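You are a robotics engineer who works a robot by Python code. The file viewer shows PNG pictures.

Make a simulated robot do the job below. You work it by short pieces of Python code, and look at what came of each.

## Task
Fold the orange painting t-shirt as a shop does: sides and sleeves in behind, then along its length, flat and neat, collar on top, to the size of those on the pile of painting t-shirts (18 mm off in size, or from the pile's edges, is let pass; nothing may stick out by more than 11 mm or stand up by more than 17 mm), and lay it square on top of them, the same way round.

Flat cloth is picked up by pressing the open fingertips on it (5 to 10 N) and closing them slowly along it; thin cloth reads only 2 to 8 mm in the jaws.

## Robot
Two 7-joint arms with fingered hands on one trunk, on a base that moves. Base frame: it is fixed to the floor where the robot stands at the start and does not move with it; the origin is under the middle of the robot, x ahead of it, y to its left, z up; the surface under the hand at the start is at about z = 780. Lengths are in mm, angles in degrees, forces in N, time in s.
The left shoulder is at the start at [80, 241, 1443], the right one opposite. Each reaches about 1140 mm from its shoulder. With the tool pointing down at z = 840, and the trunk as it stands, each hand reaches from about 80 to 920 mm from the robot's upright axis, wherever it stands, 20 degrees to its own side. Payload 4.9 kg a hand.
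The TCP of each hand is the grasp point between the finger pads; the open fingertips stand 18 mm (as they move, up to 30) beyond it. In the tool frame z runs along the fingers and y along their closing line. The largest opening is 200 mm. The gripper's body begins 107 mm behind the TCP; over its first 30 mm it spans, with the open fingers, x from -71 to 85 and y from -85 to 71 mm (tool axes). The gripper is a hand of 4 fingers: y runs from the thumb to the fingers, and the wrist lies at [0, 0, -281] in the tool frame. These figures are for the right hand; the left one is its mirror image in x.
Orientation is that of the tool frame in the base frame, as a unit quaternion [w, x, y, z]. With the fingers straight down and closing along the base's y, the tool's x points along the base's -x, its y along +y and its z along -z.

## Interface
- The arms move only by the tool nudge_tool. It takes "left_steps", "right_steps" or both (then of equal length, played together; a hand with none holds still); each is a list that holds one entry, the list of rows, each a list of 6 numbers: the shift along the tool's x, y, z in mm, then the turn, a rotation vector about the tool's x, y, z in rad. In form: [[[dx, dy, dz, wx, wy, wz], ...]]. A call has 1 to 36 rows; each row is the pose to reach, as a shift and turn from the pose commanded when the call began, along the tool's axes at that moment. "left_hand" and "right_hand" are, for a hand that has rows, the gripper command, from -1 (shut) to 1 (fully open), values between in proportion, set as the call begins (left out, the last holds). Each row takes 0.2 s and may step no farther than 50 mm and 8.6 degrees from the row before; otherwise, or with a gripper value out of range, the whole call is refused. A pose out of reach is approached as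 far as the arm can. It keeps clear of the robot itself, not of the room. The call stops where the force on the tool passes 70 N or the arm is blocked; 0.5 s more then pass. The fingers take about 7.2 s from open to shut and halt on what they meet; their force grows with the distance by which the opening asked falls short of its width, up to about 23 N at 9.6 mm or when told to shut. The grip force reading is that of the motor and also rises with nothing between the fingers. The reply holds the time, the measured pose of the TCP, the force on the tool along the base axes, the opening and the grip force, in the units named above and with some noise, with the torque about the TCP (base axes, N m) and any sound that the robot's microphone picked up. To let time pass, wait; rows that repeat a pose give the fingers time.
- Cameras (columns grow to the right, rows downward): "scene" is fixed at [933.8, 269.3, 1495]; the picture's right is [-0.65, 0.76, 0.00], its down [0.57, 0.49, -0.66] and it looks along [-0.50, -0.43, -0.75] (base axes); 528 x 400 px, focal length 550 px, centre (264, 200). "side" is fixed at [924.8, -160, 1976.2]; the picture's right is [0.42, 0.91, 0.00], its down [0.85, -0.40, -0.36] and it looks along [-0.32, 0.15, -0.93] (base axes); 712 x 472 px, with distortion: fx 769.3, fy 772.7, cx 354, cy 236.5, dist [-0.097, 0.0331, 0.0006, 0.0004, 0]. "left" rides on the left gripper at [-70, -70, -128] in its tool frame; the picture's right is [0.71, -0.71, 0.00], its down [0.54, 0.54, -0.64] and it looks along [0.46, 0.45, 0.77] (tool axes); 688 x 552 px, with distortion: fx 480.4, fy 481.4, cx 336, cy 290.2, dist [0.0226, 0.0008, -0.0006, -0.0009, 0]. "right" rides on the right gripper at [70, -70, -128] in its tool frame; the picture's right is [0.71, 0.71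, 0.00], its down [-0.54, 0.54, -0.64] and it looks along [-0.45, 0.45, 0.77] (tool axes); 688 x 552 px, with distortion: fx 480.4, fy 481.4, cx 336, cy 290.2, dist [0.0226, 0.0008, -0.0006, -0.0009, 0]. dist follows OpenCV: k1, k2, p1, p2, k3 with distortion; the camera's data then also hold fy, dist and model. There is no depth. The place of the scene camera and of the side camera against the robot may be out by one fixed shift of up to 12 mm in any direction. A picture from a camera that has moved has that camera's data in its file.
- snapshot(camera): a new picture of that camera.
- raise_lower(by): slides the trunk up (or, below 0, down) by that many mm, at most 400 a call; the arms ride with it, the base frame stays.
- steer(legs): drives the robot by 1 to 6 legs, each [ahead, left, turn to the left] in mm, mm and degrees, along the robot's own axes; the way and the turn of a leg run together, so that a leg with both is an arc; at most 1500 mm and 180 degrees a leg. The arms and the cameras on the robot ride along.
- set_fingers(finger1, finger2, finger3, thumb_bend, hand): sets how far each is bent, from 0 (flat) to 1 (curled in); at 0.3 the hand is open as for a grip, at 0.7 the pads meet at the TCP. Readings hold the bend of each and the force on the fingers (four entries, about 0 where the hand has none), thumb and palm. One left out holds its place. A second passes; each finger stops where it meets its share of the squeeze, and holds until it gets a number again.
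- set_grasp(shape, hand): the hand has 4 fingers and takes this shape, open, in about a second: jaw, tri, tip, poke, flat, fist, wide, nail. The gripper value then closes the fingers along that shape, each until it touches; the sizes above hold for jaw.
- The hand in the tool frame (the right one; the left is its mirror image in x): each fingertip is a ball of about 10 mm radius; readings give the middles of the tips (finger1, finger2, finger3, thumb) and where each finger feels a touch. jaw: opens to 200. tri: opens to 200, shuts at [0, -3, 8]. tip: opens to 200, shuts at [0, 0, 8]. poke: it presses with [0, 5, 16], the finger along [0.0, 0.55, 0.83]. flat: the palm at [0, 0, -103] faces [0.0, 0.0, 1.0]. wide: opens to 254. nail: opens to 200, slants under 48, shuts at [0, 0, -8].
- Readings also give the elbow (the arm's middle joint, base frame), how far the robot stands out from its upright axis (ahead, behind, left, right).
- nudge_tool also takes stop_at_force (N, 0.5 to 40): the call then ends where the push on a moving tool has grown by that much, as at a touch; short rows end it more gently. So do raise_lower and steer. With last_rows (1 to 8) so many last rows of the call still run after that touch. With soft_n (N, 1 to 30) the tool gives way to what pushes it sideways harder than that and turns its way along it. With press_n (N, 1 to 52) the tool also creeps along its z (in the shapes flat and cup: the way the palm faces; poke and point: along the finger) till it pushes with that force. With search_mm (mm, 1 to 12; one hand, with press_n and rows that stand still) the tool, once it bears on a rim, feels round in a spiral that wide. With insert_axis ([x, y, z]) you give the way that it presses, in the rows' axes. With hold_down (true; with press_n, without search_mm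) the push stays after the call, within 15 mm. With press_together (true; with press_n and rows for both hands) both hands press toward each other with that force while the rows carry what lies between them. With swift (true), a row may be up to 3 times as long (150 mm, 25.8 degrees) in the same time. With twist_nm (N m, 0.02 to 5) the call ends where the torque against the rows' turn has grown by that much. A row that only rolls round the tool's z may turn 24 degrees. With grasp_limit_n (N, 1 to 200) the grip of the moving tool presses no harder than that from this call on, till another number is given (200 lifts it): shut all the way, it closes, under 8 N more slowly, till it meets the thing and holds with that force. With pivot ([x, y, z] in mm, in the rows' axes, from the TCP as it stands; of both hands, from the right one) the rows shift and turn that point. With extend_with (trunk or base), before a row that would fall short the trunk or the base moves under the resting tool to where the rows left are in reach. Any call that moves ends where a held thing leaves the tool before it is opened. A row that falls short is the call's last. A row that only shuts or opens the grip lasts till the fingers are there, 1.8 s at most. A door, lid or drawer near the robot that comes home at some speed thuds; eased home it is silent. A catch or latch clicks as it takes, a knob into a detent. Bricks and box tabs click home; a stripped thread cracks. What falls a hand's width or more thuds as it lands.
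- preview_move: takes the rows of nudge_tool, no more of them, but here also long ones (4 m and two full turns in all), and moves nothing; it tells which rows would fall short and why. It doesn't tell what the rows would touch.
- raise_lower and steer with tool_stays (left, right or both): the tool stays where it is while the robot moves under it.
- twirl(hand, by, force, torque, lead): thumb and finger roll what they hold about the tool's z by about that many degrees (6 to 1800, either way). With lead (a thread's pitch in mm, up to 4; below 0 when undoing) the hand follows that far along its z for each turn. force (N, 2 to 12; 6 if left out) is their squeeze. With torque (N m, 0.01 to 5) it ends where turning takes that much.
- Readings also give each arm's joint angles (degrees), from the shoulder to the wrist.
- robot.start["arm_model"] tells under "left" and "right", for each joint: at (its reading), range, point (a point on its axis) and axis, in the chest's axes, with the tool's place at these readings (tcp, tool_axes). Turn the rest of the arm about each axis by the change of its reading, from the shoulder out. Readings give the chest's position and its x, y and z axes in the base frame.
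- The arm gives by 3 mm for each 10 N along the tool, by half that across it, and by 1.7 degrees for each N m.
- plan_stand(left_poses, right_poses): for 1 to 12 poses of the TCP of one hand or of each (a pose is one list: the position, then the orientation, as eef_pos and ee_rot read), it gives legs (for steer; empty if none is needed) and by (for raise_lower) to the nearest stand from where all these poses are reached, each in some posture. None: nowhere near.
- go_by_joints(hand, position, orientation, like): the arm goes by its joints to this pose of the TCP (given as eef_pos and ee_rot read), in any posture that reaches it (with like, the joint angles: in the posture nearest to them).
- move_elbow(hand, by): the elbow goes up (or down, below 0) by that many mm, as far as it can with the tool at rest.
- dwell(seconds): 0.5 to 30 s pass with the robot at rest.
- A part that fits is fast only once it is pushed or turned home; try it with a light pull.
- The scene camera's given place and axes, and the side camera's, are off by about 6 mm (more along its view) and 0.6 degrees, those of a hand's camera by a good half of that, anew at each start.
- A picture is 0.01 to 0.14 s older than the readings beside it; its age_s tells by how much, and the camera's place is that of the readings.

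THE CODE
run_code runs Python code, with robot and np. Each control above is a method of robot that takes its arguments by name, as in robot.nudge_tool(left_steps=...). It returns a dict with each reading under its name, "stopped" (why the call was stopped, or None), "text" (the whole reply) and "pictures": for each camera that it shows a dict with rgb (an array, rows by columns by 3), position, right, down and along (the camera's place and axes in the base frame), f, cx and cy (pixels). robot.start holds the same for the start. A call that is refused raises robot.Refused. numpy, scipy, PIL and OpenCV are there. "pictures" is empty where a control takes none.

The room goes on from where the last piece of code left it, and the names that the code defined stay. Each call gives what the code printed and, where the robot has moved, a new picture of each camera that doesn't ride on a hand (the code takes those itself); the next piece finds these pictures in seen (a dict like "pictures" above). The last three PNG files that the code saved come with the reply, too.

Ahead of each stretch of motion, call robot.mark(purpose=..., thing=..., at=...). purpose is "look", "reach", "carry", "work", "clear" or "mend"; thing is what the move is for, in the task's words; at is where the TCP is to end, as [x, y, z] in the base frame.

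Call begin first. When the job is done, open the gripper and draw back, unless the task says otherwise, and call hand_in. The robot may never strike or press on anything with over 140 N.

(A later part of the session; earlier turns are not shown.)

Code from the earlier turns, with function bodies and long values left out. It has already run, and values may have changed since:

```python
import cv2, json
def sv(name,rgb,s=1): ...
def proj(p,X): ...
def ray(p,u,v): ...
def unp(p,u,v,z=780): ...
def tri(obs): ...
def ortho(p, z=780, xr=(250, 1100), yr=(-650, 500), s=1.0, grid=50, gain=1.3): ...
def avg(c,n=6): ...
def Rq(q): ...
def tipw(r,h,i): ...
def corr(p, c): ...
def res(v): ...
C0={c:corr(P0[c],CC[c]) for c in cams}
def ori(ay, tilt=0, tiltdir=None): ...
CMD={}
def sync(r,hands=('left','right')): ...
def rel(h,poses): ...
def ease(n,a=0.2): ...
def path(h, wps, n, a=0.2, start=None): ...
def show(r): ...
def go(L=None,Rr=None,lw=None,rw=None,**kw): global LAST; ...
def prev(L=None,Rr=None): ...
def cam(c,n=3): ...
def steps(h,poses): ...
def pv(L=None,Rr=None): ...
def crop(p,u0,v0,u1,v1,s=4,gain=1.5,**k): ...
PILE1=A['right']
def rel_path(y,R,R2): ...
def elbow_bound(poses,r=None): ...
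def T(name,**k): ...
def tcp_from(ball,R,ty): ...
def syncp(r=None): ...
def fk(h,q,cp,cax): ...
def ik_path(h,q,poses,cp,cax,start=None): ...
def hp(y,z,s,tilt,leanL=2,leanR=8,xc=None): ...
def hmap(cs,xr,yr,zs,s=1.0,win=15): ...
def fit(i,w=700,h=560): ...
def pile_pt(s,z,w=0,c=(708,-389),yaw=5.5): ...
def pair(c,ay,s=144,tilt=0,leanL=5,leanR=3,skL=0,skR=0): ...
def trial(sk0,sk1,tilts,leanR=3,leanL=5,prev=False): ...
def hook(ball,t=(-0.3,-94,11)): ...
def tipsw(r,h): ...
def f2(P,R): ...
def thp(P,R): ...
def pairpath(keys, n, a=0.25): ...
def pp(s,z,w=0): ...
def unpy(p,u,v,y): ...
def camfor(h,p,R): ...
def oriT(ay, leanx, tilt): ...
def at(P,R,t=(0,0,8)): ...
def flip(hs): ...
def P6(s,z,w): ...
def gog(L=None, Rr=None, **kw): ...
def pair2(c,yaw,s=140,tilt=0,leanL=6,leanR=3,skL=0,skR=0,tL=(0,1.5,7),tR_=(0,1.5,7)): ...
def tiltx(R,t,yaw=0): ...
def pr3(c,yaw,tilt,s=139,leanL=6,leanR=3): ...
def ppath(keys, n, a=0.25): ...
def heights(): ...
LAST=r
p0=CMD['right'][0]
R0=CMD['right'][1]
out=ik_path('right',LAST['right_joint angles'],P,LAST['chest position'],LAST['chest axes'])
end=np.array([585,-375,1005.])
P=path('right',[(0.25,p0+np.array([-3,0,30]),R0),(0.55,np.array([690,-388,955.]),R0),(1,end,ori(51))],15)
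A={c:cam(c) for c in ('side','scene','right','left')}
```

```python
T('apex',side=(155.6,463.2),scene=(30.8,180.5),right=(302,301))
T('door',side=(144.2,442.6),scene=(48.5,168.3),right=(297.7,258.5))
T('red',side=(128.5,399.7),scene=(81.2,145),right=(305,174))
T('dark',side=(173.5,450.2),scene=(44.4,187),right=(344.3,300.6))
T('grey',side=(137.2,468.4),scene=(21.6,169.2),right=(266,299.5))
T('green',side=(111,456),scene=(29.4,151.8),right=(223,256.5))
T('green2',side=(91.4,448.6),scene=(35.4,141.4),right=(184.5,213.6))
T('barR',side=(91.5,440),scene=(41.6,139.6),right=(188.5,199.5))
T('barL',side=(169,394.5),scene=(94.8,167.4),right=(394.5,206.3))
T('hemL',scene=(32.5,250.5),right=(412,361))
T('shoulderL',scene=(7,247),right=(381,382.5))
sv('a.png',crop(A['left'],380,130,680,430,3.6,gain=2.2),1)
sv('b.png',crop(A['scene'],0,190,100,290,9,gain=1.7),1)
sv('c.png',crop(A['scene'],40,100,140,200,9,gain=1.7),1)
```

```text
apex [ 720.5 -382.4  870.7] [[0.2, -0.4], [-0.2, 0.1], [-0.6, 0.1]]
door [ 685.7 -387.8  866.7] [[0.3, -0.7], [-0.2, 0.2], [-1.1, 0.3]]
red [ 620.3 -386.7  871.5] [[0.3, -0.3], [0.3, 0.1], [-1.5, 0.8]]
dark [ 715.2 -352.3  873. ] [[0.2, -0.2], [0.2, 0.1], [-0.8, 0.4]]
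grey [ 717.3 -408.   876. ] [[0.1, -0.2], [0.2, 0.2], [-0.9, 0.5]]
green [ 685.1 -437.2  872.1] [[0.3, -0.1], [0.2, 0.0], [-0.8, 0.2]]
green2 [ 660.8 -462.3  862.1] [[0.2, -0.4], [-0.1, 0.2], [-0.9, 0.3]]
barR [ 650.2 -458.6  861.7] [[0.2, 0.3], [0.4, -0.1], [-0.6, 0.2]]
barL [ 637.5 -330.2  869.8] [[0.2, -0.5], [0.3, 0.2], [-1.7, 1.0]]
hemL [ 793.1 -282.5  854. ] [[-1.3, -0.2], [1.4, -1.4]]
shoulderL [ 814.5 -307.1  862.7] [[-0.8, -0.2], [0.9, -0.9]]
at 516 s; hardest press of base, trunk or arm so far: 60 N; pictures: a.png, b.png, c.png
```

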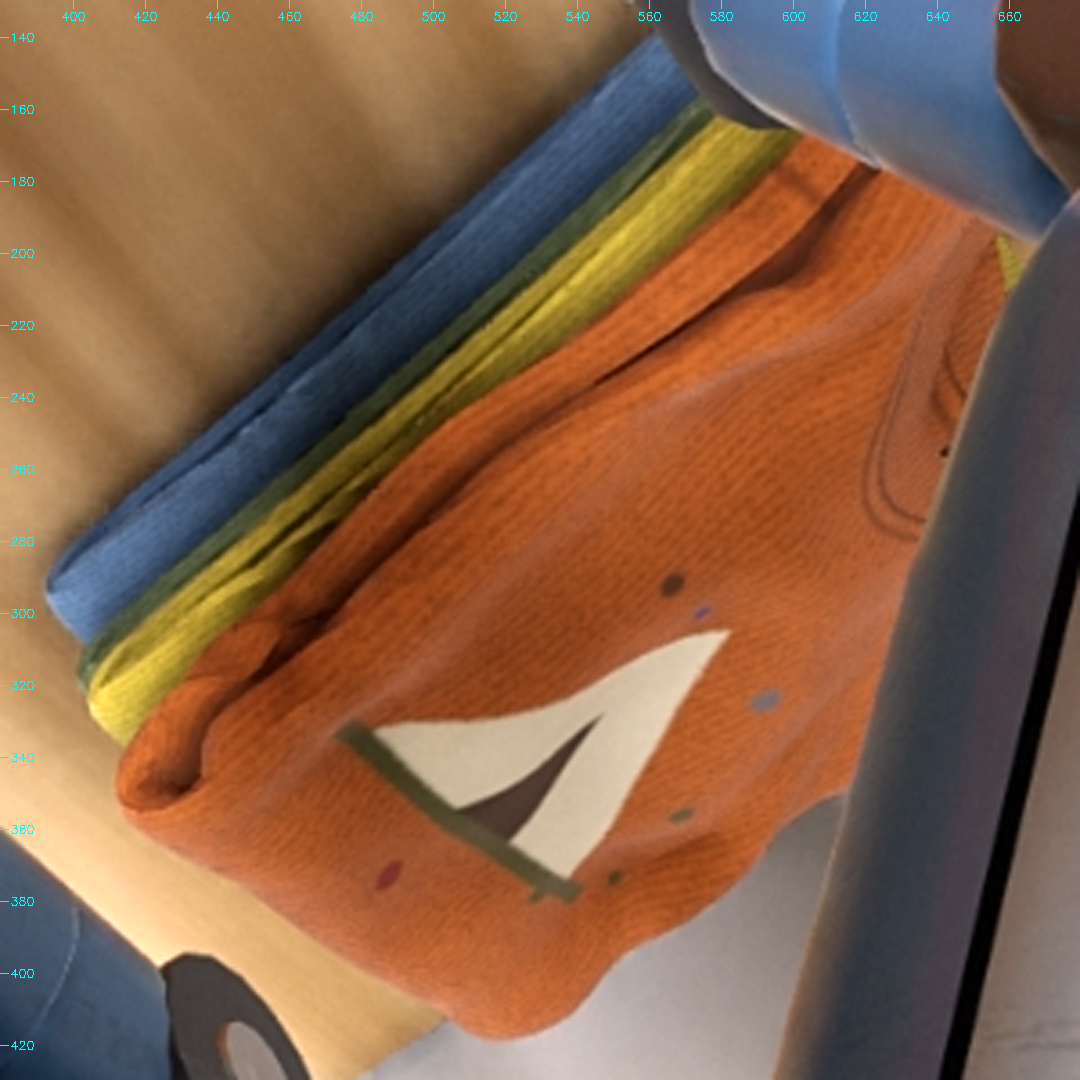

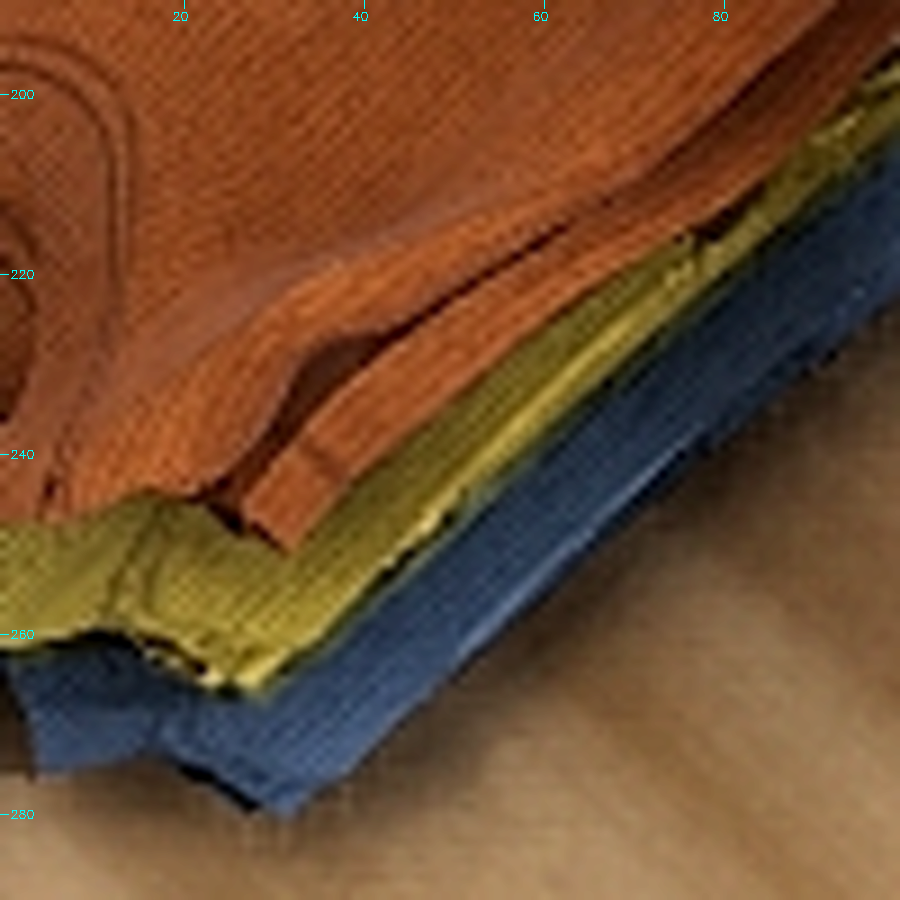

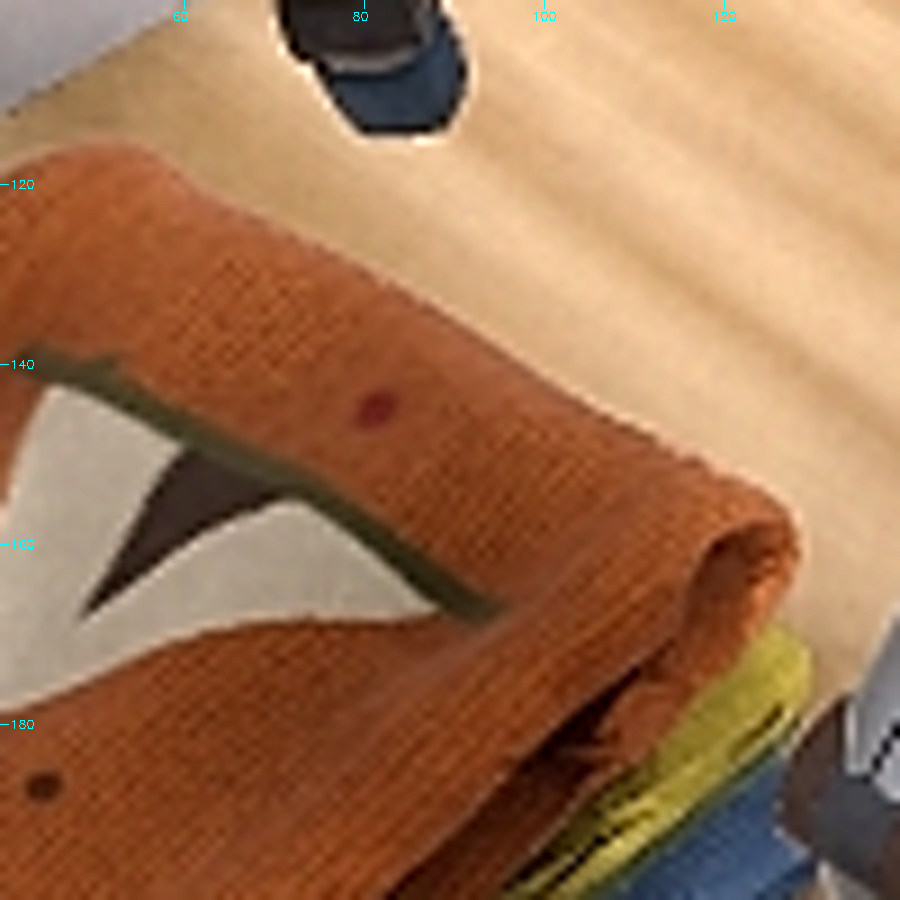

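```python
names=[]
for k,v in list(globals().items()):
    if isinstance(v,dict):
        if 'rgb' in v: names.append((k,'pic',np.round(v['position']).tolist()))
        elif any(isinstance(x,dict) and 'rgb' in x for x in v.values()): names.append((k,{c:np.round(x['position']).tolist() for c,x in v.items() if isinstance(x,dict) and 'rgb' in x and c in('left','right')}))
for n in names: print(n)
sv('a.png',ortho(C0['side'],z=782,xr=(250,1000),yr=(-600,500),s=1.0),1)
```

```text
('seen', {})
('P0', {'left': [624.0, 123.0, 1208.0], 'right': [553.0, -406.0, 1182.0]})
('C0', {'left': [623.0, 122.0, 1208.0], 'right': [551.0, -402.0, 1181.0]})
('A', {'right': [487.0, -381.0, 1131.0], 'left': [680.0, 3.0, 1128.0]})
('PILE1', 'pic', [527.0, -150.0, 1087.0])
('B0', {'right': [592.0, -393.0, 994.0]})
('K0', 'pic', [927.0, 268.0, 1495.0])
('K1', 'pic', [927.0, 268.0, 1495.0])
('A1', {'left': [545.0, -87.0, 1118.0], 'right': [588.0, -498.0, 1088.0]})
('A2', {'right': [685.0, -464.0, 952.0]})
('Y0', 'pic', [927.0, 268.0, 1495.0])
('S1', 'pic', [927.0, 268.0, 1495.0])
('Lprev', 'pic', [774.0, -140.0, 1121.0])
('B1', {'right': [604.0, -397.0, 994.0]})
at 516 s; hardest press of base, trunk or arm so far: 60 N; pictures: a.png
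```

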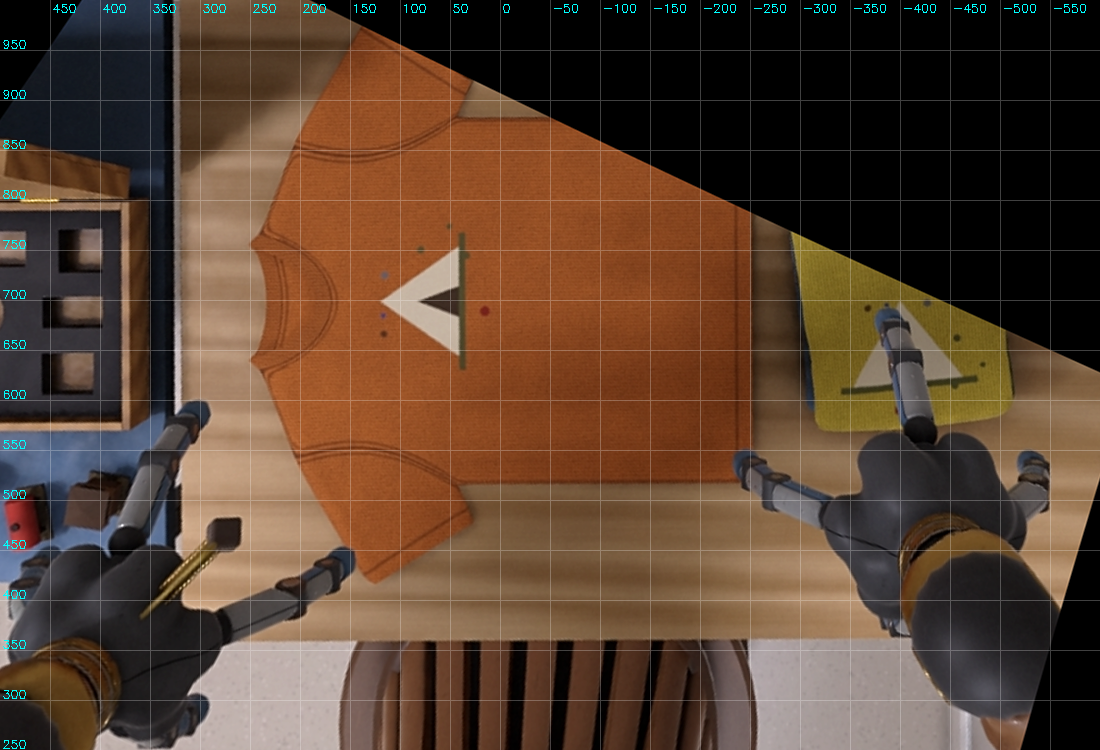

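```python
sv('a.png',np.hstack([ortho(C0['right'],z=840,xr=(560,870),yr=(-520,-260),s=2.4,grid=20),ortho(A['right'],z=863,xr=(560,870),yr=(-520,-260),s=2.4,grid=20)]),1)
sv('b.png',np.hstack([crop(C0['scene'],0,100,150,300,4),crop(A['scene'],0,100,150,300,4)]),1)
sv('c.png',np.hstack([ortho(PILE1,z=840,xr=(560,870),yr=(-520,-260),s=2.4,grid=20),ortho(A['scene'],z=863,xr=(560,870),yr=(-520,-260),s=2.4,grid=20)]),1)
```

```text
at 516 s; hardest press of base, trunk or arm so far: 60 N; pictures: a.png, b.png, c.png
```

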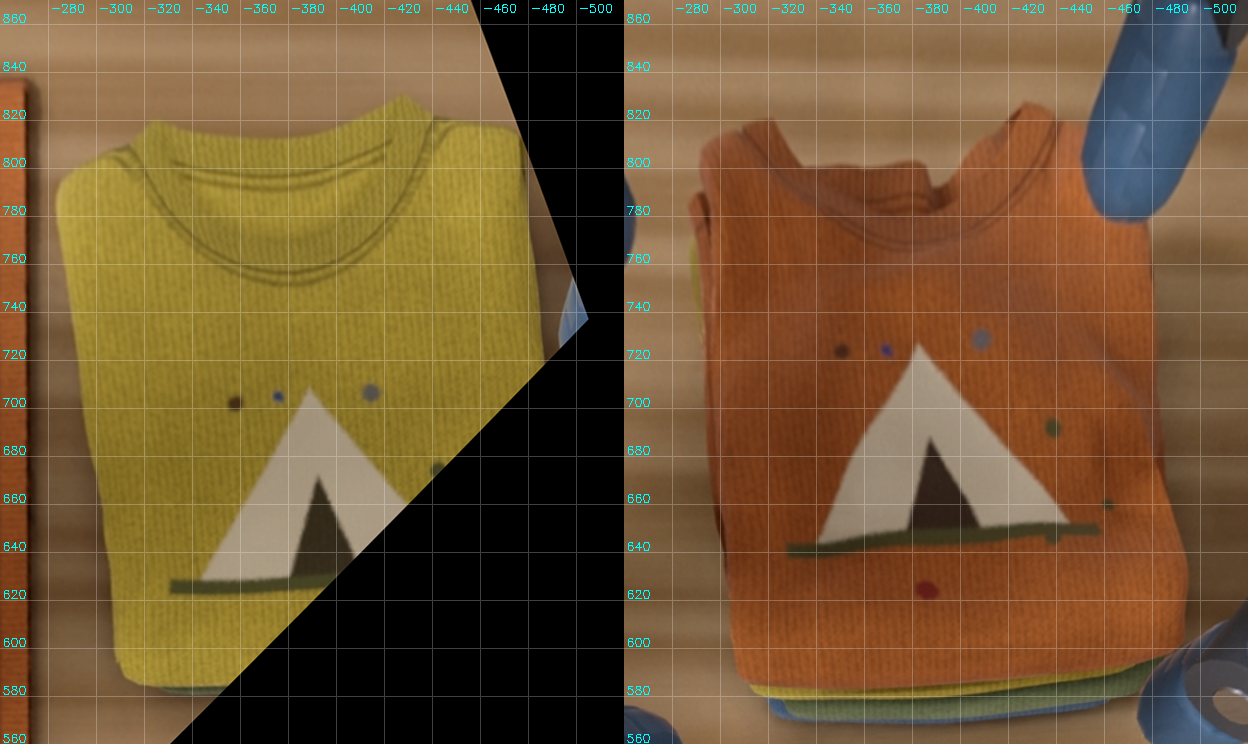

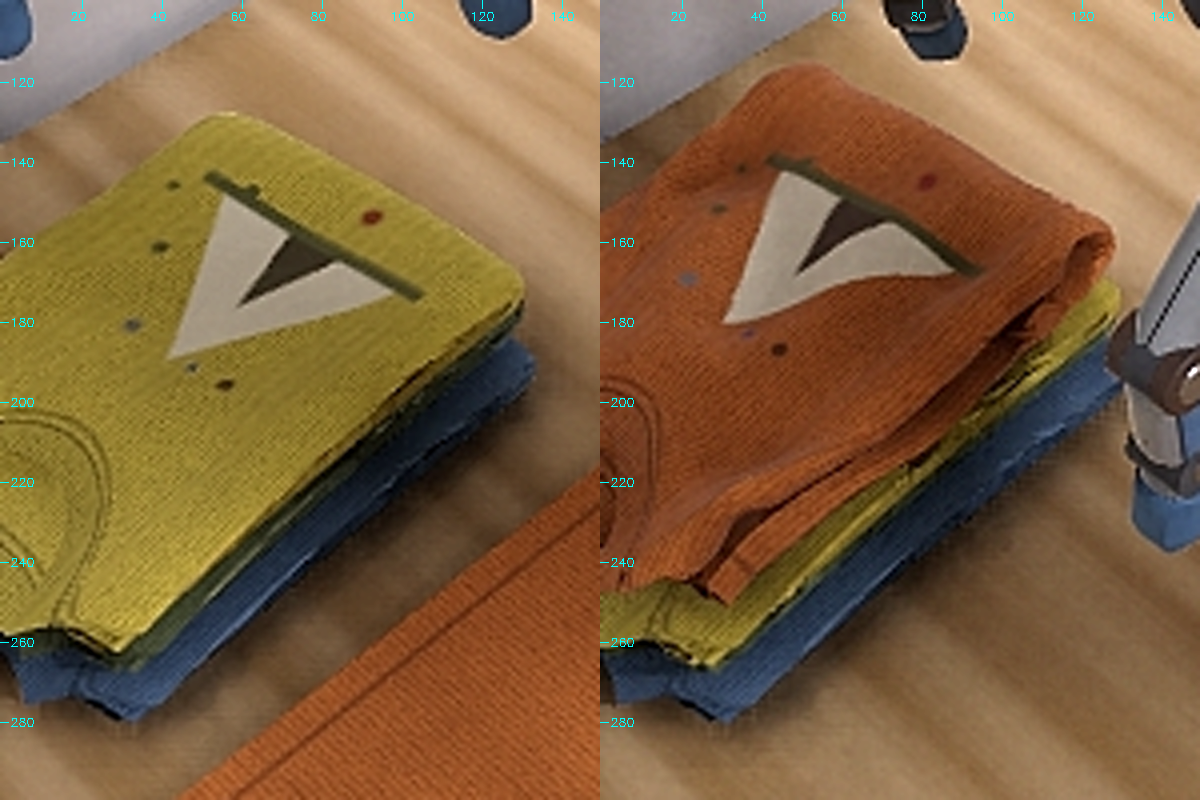

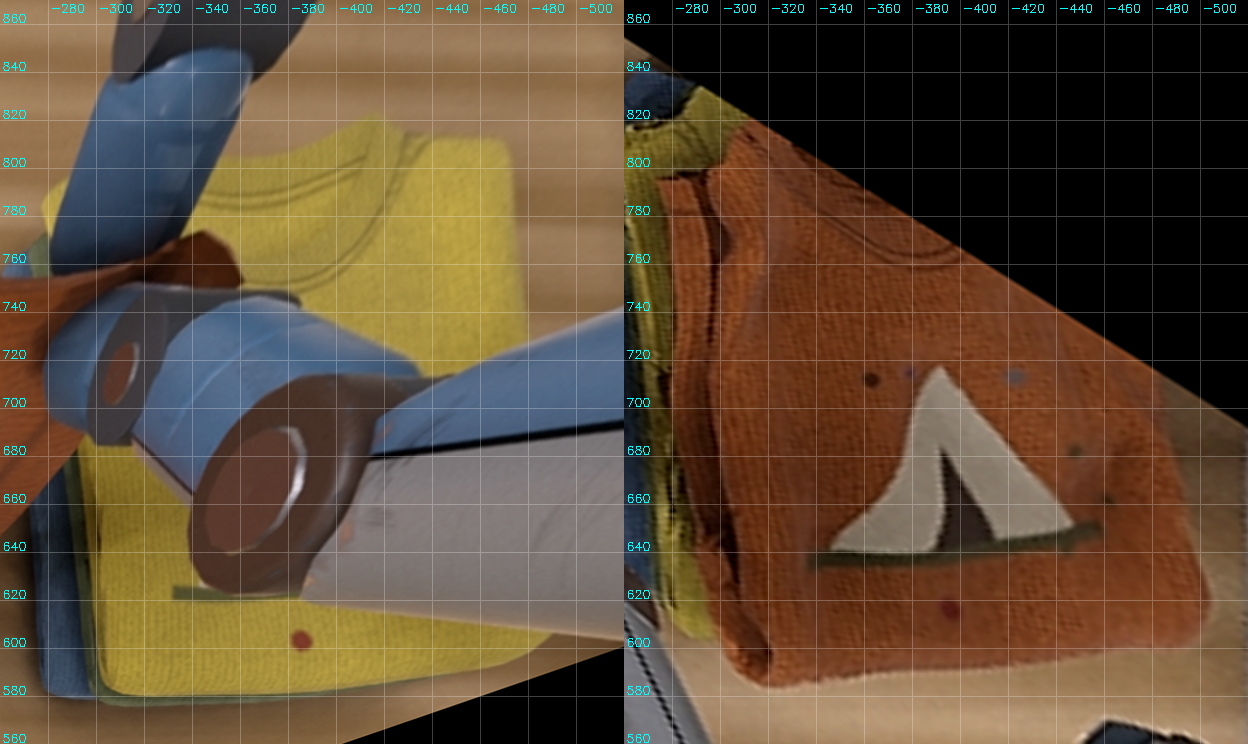

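```python
A={c:cam(c,10) for c in ('side','scene','right','left')}
from scipy.ndimage import gaussian_filter as gf_
xr=(575,835);yr=(-505,-275);s=2.0
xs=np.arange(xr[1],xr[0],-1/s); ys=np.arange(yr[1],yr[0],-1/s)
Xg,Yg=np.meshgrid(xs,ys,indexing='ij')
def warp(p,Z,dx=0,dy=0):
    uv=proj(p,np.stack([Xg+dx,Yg+dy,Z+0*Xg],-1)).astype(np.float32)
    g=np.log(p['rgb'][...,0].astype(np.float32)*0.6+p['rgb'][...,1].astype(np.float32)*0.4+8)
    return cv2.remap(g,uv[...,0],uv[...,1],cv2.INTER_CUBIC,borderValue=4)
def bp(im,a=1.5,b=6): return gf_(im,a)-gf_(im,b)
ims=[np.clip(128+bp(warp(A[c],869))*4000,0,255).astype(np.uint8) for c in ('right','side','scene','left')]
sv('a.png',np.dstack([np.vstack([np.hstack(ims[:2]),np.hstack(ims[2:])])]*3),1)
```

```text
at 516 s; hardest press of base, trunk or arm so far: 60 N; pictures: a.png
```

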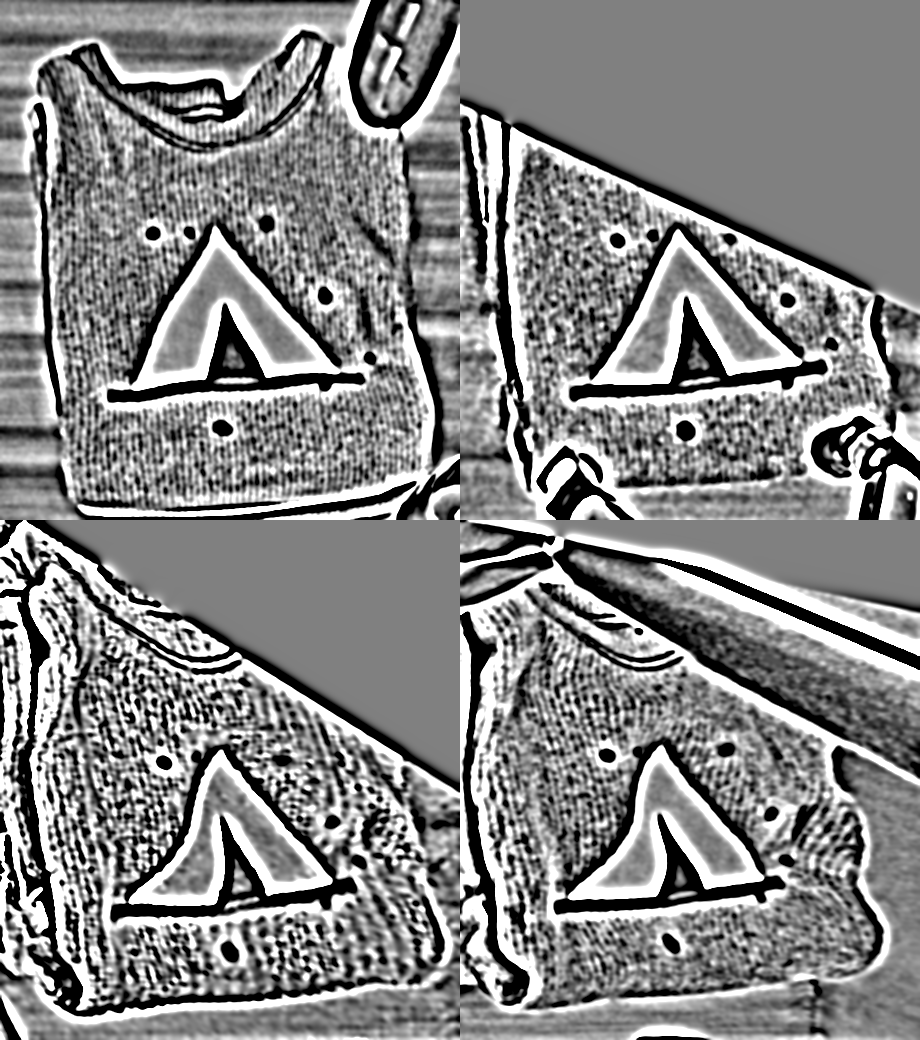

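```python
F={'apex':dict(side=(155.6,463.2),scene=(30.8,180.5),right=(302,301),left=(582.5,305)),
'door':dict(side=(144.2,442.6),scene=(48.5,168.3),right=(297.7,258.5),left=(547,328)),
'red':dict(side=(128.5,399.7),scene=(81.2,145),right=(305,174),left=(488,372.5)),
'dark':dict(side=(173.5,450.2),scene=(44.4,187),right=(344.3,300.6),left=(566.3,292)),
'grey':dict(side=(137.2,468.4),scene=(21.6,169.2),right=(266,299.5),left=(592,324.3)),
'green':dict(side=(111,456),scene=(29.4,151.8),right=(223,256.5),left=(569,356.2)),
'green2':dict(side=(91.4,448.6),scene=(35.4,141.4),right=(184.5,213.6),left=(550.5,373.5))}
XX={k:T(k,**v) for k,v in F.items()}
off={c:np.mean([np.array(F[k][c])-proj(A[c],XX[k]) for k in F],0) for c in A}
print(off)
def warp(c,Z):
    p=A[c]
    uv=(proj(p,np.stack([Xg,Yg,Z+0*Xg],-1))+off[c]).astype(np.float32)
    return cv2.remap(G[c],uv[...,0],uv[...,1],cv2.INTER_CUBIC,borderValue=4)
G={c:np.log(A[c]['rgb'][...,0].astype(np.float32)*0.6+A[c]['rgb'][...,1].astype(np.float32)*0.4+8) for c in A}
zs=np.arange(845,895,0.5); vol={}
prs=[('right','left'),('right','side'),('right','scene'),('side','scene'),('side','left')]
for pr in prs: vol[pr]=[]
for z in zs:
    W={}
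    for c in A:
        b=bp(warp(c,z),2.2,7); W[c]=b/np.sqrt(gf_(b*b,6)+1e-6)
    for pr in prs: vol[pr].append(gf_(W[pr[0]]*W[pr[1]],9))
V=sum(np.array(v) for v in vol.values())
V=gf_(V,(1.5,0,0))
Zb=zs[V.argmax(0)]; Cb=V.max(0)
im=cv2.applyColorMap(np.clip((Zb-850)*255/40,0,255).astype(np.uint8),cv2.COLORMAP_TURBO)[...,::-1].copy()
im=cv2.resize(im,None,fx=2,fy=2)
for i in range(15,len(xs),30):
    for j in range(15,len(ys),30):
        cv2.putText(im,'%d'%Zb[i,j],(2*j-14,2*i+4),0,0.45,(0,0,0),1)
sv('a.png',im,1)
sv('b.png',np.dstack([np.clip(Cb*80,0,255).astype(np.uint8)]*3),1)
```

```text
apex [ 721.3 -382.3  868.3] [[1.0, 0.2], [-0.1, 1.5], [-0.3, -1.2], [0.9, 4.0]]
door [ 686.6 -387.7  864. ] [[1.1, 0.1], [-0.1, 1.8], [-0.8, -1.1], [0.7, 4.2]]
red [ 621.  -386.8  868.4] [[1.0, 0.6], [0.4, 1.7], [-1.5, -0.6], [0.3, 4.1]]
dark [ 716.  -352.   870.5] [[1.1, 0.4], [0.4, 1.6], [-0.5, -1.0], [1.1, 4.4]]
grey [ 718.2 -408.   873.2] [[0.9, 0.5], [0.3, 1.8], [-0.4, -1.2], [1.2, 4.5]]
green [ 686.1 -437.4  869. ] [[1.0, 0.8], [0.2, 1.6], [-0.3, -1.3], [0.6, 4.3]]
green2 [ 661.7 -462.8  858.7] [[0.8, 0.6], [-0.1, 1.8], [-0.3, -1.2], [0.2, 4.3]]
{'side': array([-0.98522032, -0.45432618]), 'scene': array([-0.12637904, -1.69147203]), 'right': array([0.58489884, 1.09179473]), 'left': array([-0.70789306, -4.27348394])}
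at 516 s; hardest press of base, trunk or arm so far: 60 N; pictures: a.png, b.png
```

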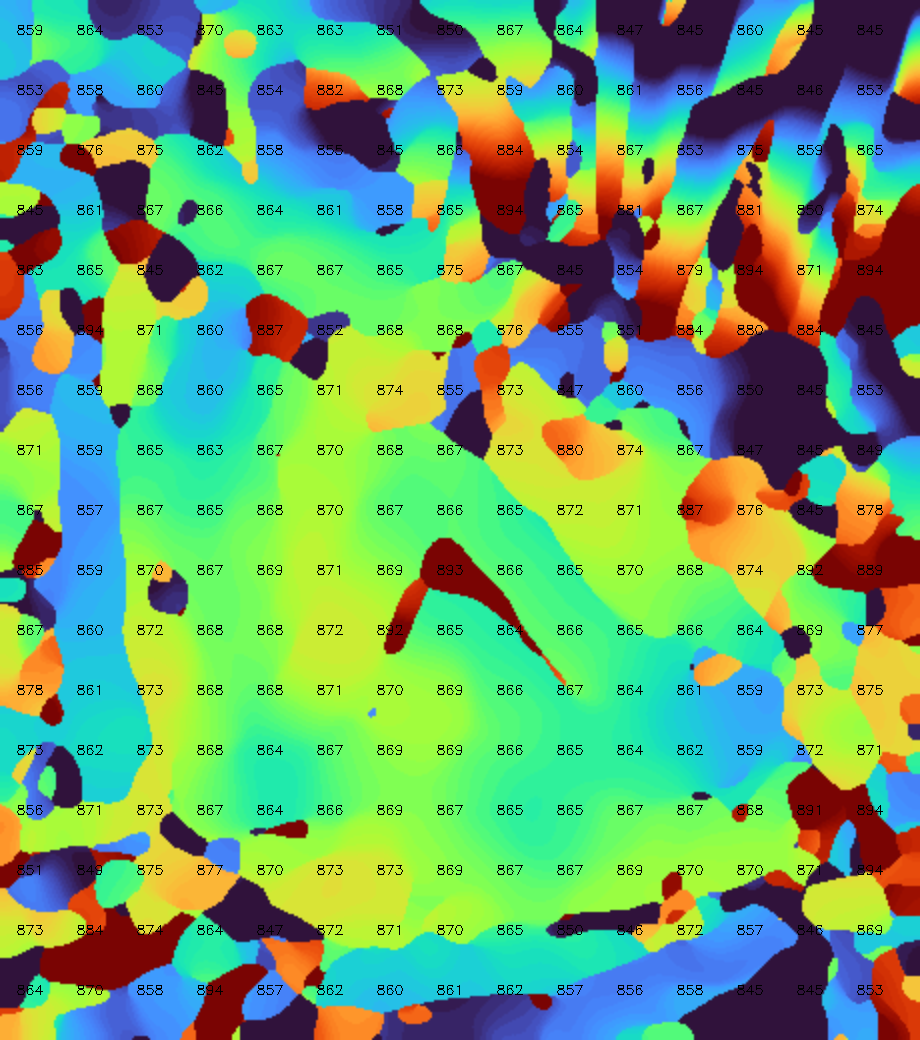

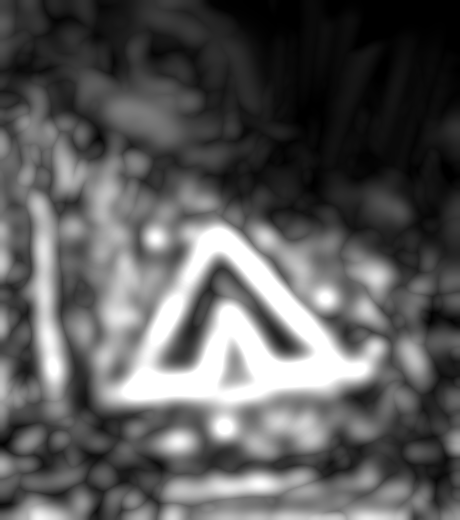

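```python
B2=dict(A)
sync(LAST,('right',))
Rs=ori(57); Cc=np.array([714,-380,893.])
P=path('right',[(0.6,np.array([690,-379,950.]),ori(56)),(1,Cc,Rs)],12)
print(pv(None,P+[(Cc-np.array([0,0,25]),Rs)]))
robot.mark(purpose='reach',thing='folded orange t-shirt',at=[714,-380,870])
r=robot.set_fingers(finger1=0.27,finger2=0.405,finger3=0.40,thumb_bend=0.26,hand='right')
r=go(None,P)
print(tipsw(r,'right'))
A={c:cam(c) for c in ('side','scene','right')}
sv('b.png',crop(A['scene'],0,100,150,300,5),1)
sv('c.png',A['right']['rgb'],1.3)
```

```text
every row is in reach
t 520.5 stopped None chest [7.6, 96.9, 1444.4]
left [640.6, -89.1, 1000.6] z [ 0.19 -0.12 -0.97] ay -174.0 F [-1.5, -0.7, 1.1] w 148.8 gf 0.1 ff [0.0, 0.0, 0.0, 0.1, 0.0, 0.0] tips [-0.3, 10.4, 8.1] [-0.7, -84.9, 7.7] q [34.4, 56.8, -85.3, 107.7, -132.0, 95.7, 91.5] el [532.0, 353.0, 1202.0]
right [714.7, -379.4, 893.7] z [ 0.  0. -1.] ay 57.3 F [1.1, -0.6, 1.3] w 149.1 gf 0.1 ff [0.0, 0.0, 0.1, 0.0, 0.0, 0.1] tips [0.2, 84.2, 7.8] [0.7, -118.8, 5.2] q [25.2, 59.3, -72.5, 57.1, 55.3, -86.2, -49.1] el [297.0, -403.0, 1227.0]
[[ 618.1 -316.9  887.1]
 [ 760.1 -308.4  886.2]
 [ 785.8 -425.3  885.4]
 [ 649.9 -478.9  888. ]]
at 520 s; hardest press of base, trunk or arm so far: 60 N; pictures: scene, side, b.png, c.png
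```

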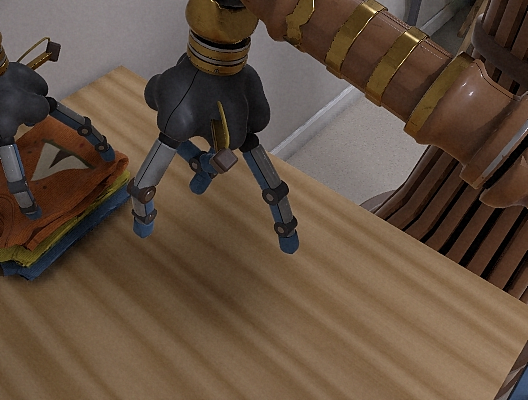

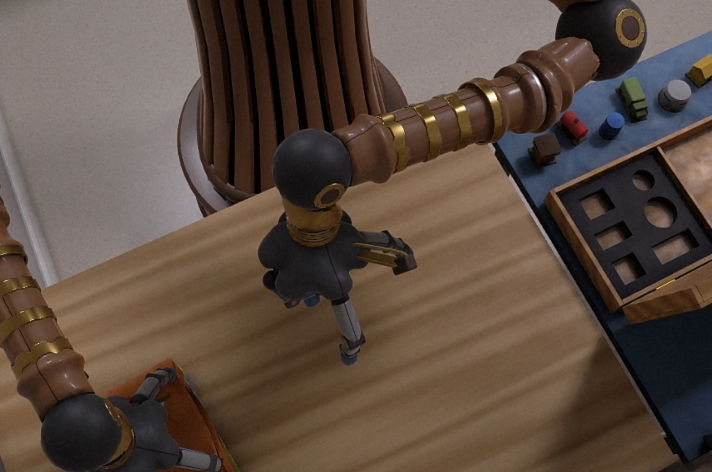

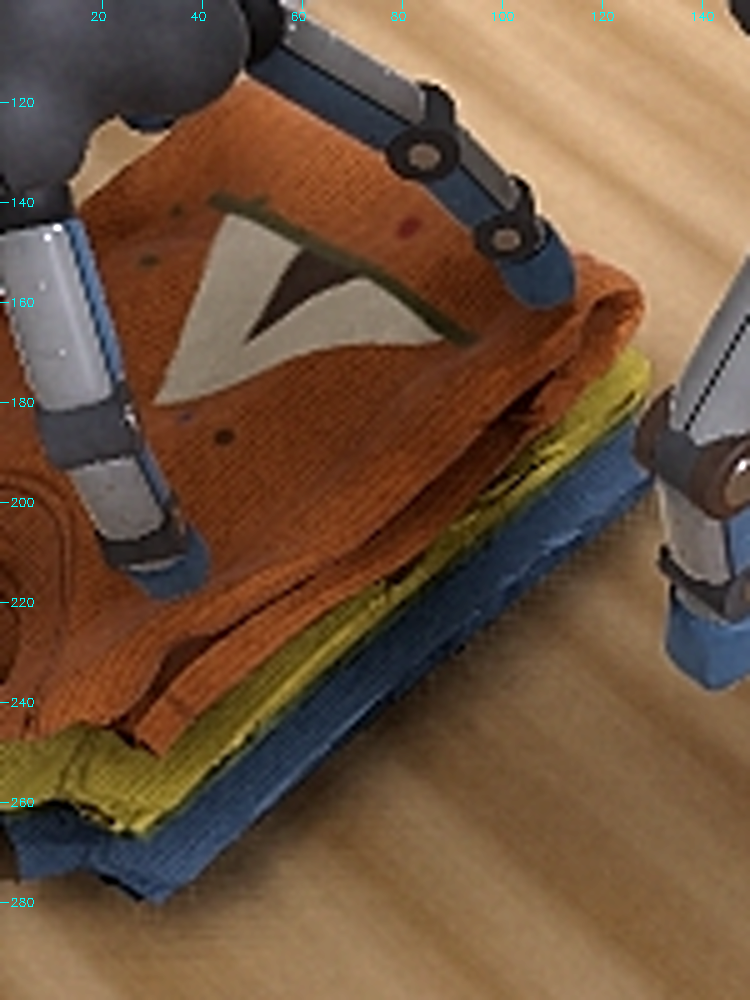

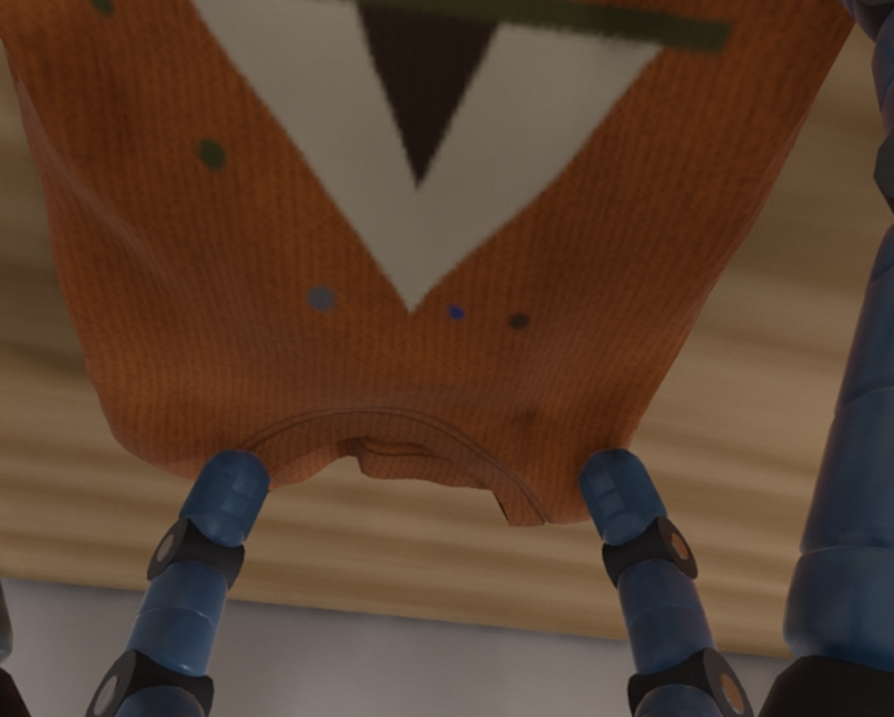

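```python
robot.mark(purpose='work',thing='folded orange t-shirt',at=[714,-382,868])
r=go(None,path('right',[(1,np.array([714,-382,874.]),Rs)],4))
p=np.array([714,-382,874.])
r=go(None,[(p,Rs)]*5,press_n=12)
print(tipsw(r,'right'))
A={c:cam(c) for c in ('side','scene','right')}
B3=dict(A)
sv('a.png',np.hstack([ortho(B2['side'],z=860,xr=(560,800),yr=(-450,-260),s=3),ortho(A['side'],z=860,xr=(560,800),yr=(-450,-260),s=3)]),1)
sv('b.png',crop(A['scene'],0,100,150,300,5),1)
sv('c.png',A['right']['rgb'],1.3)
```

```text
t 521.6 stopped None chest [7.6, 97.1, 1444.4]
left [640.7, -89.0, 1000.5] z [ 0.19 -0.12 -0.97] ay -174.0 F [-1.6, -0.4, 1.0] w 148.8 gf 0.1 ff [0.1, 0.0, 0.0, 0.0, 0.1, 0.1] tips [-0.3, 10.4, 8.1] [-0.7, -84.9, 7.7] q [34.4, 56.8, -85.3, 107.7, -132.0, 95.7, 91.5] el [532.0, 353.0, 1202.0]
right [714.5, -380.9, 873.9] z [ 0.    0.01 -1.  ] ay 57.2 F [0.5, 0.5, 2.6] w 149.1 gf 0.1 ff [0.0, 0.1, 0.1, 0.1, 0.0, 0.0] tips [0.2, 84.2, 7.8] [0.7, -118.8, 5.2] q [24.4, 58.5, -72.4, 54.7, 54.8, -84.3, -50.2] el [298.0, -396.0, 1221.0]
t 523.2 stopped None chest [6.8, 97.6, 1444.4]
left [640.4, -88.8, 1000.6] z [ 0.19 -0.12 -0.97] ay -174.0 F [-1.5, -0.5, 1.1] w 148.8 gf 0.0 ff [0.0, 0.0, 0.1, 0.0, 0.1, 0.1] tips [-0.3, 10.4, 8.1] [-0.7, -84.9, 7.7] q [34.4, 56.8, -85.2, 107.6, -132.0, 95.6, 91.5] el [532.0, 353.0, 1202.0]
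right [714.9, -381.3, 867.3] z [ 0.01  0.01 -1.  ] ay 57.3 F [1.4, 0.2, 8.4] w 149.8 gf 0.0 ff [0.0, 0.0, 0.1, 0.0, 0.1, 0.0] tips [0.7, 85.6, 7.9] [0.7, -118.8, 5.2] q [24.0, 58.1, -72.2, 53.7, 54.6, -83.4, -50.8] el [299.0, -394.0, 1219.0]
[[ 618.4 -318.8  860.4]
 [ 760.7 -308.9  860.2]
 [ 786.1 -427.2  859.2]
 [ 650.1 -480.8  861.1]]
at 525 s; hardest press of base, trunk or arm so far: 60 N; pictures: scene, side, a.png, b.png, c.png
```

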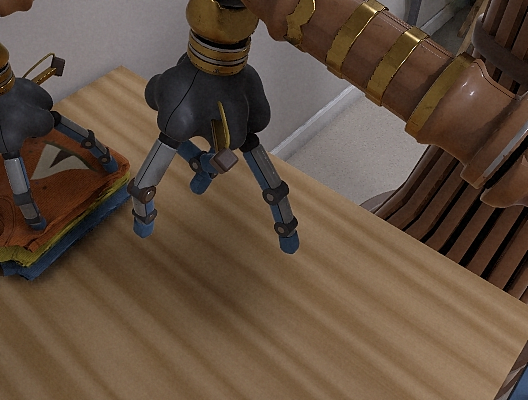

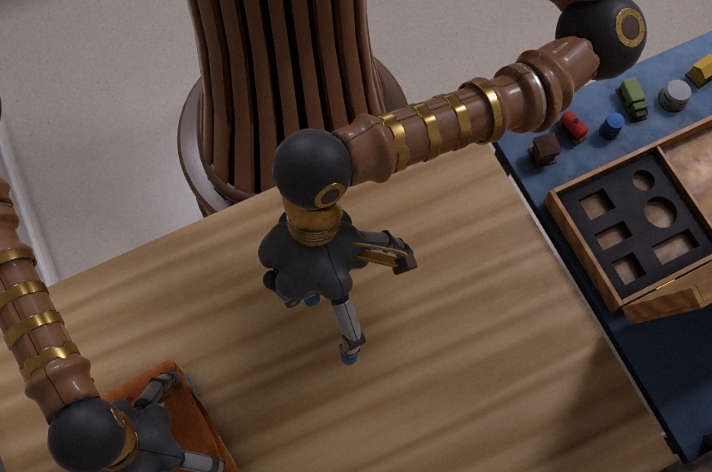

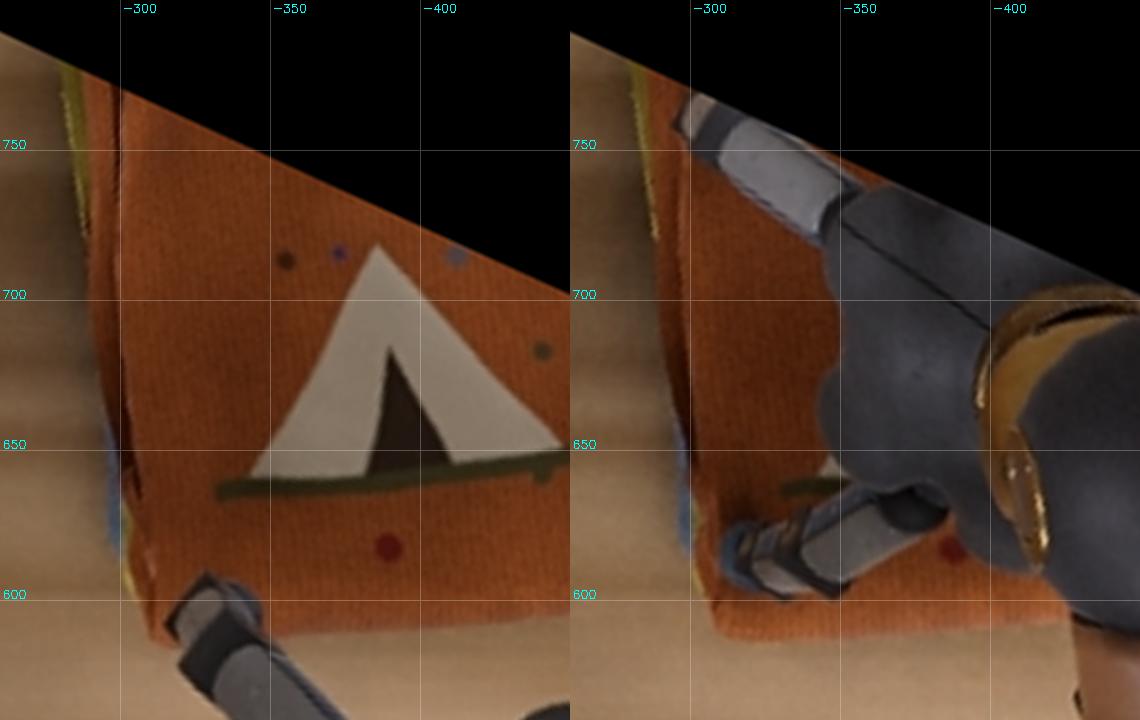

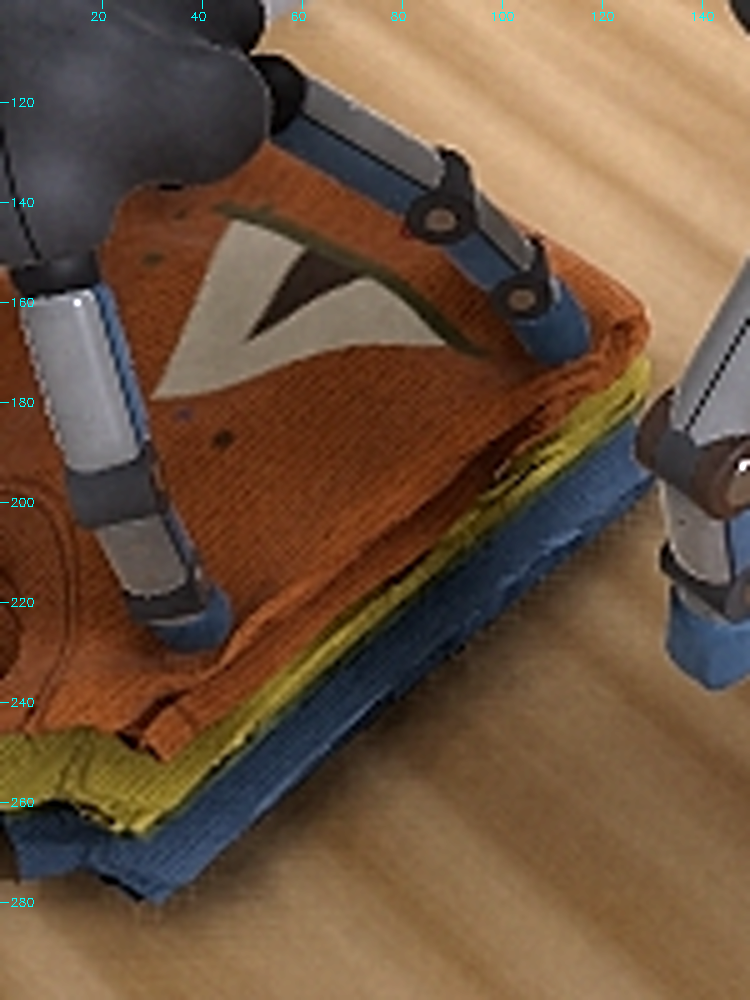

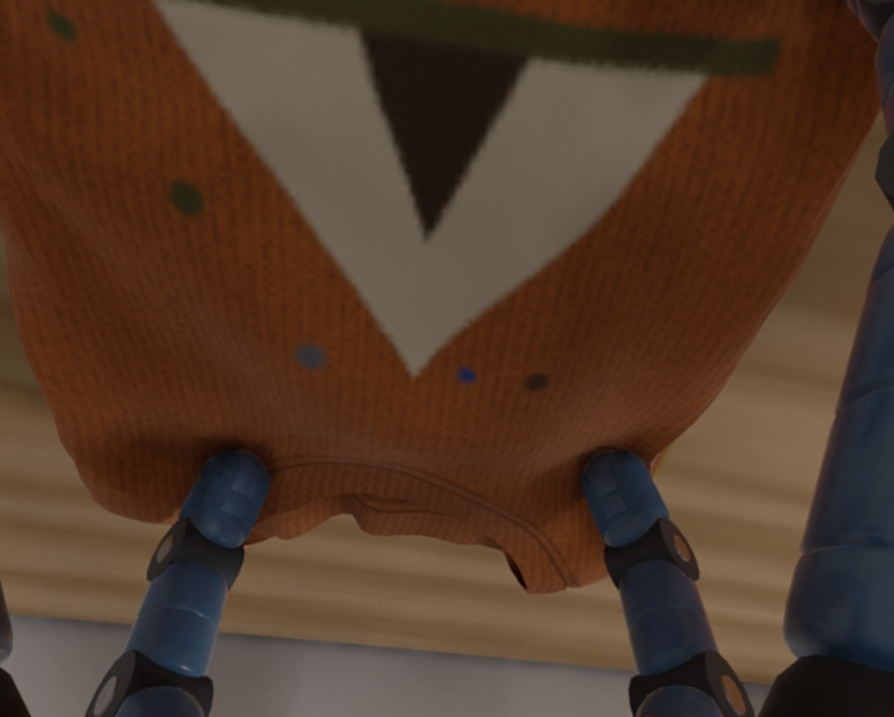

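```python
r=robot.set_fingers(finger2=0.368,finger3=0.377,hand='right'); LAST=r; show(r)
print(tipsw(r,'right'))
A={c:cam(c) for c in ('side','scene','right')}
sv('a.png',np.hstack([ortho(B3['side'],z=860,xr=(560,800),yr=(-450,-260),s=3),ortho(A['side'],z=860,xr=(560,800),yr=(-450,-260),s=3)]),1)
sv('b.png',np.hstack([crop(B3['scene'],0,160,100,290,6),crop(A['scene'],0,160,100,290,6)]),1)
sv('c.png',A['right']['rgb'],1.3)
```

```text
t 526.0 stopped None chest [6.6, 97.4, 1444.4]
left [640.4, -88.9, 1000.7] z [ 0.19 -0.12 -0.97] ay -174.0 F [-1.6, -0.7, 1.1] w 148.8 gf 0.0 ff [0.0, 0.0, 0.0, 0.0, 0.0, 0.1] tips [-0.3, 10.4, 8.1] [-0.7, -84.9, 7.7] q [34.3, 56.8, -85.2, 107.5, -131.9, 95.7, 91.5] el [532.0, 353.0, 1202.0]
right [714.3, -381.7, 867.2] z [ 0.01  0.01 -1.  ] ay 57.3 F [0.2, -0.4, 8.1] w 149.1 gf 0.1 ff [0.1, 0.1, 0.0, 0.0, 0.0, 0.0] tips [-0.1, 92.3, 8.0] [-0.5, -117.6, 5.3] q [24.1, 58.1, -72.2, 53.7, 54.6, -83.4, -50.8] el [298.1, -394.0, 1219.0]
[[ 617.8 -319.2  860.3]
 [ 764.3 -304.1  860. ]
 [ 789.3 -430.4  859.3]
 [ 651.2 -480.8  860.9]]
at 527 s; hardest press of base, trunk or arm so far: 60 N; pictures: scene, side, a.png, b.png, c.png
```

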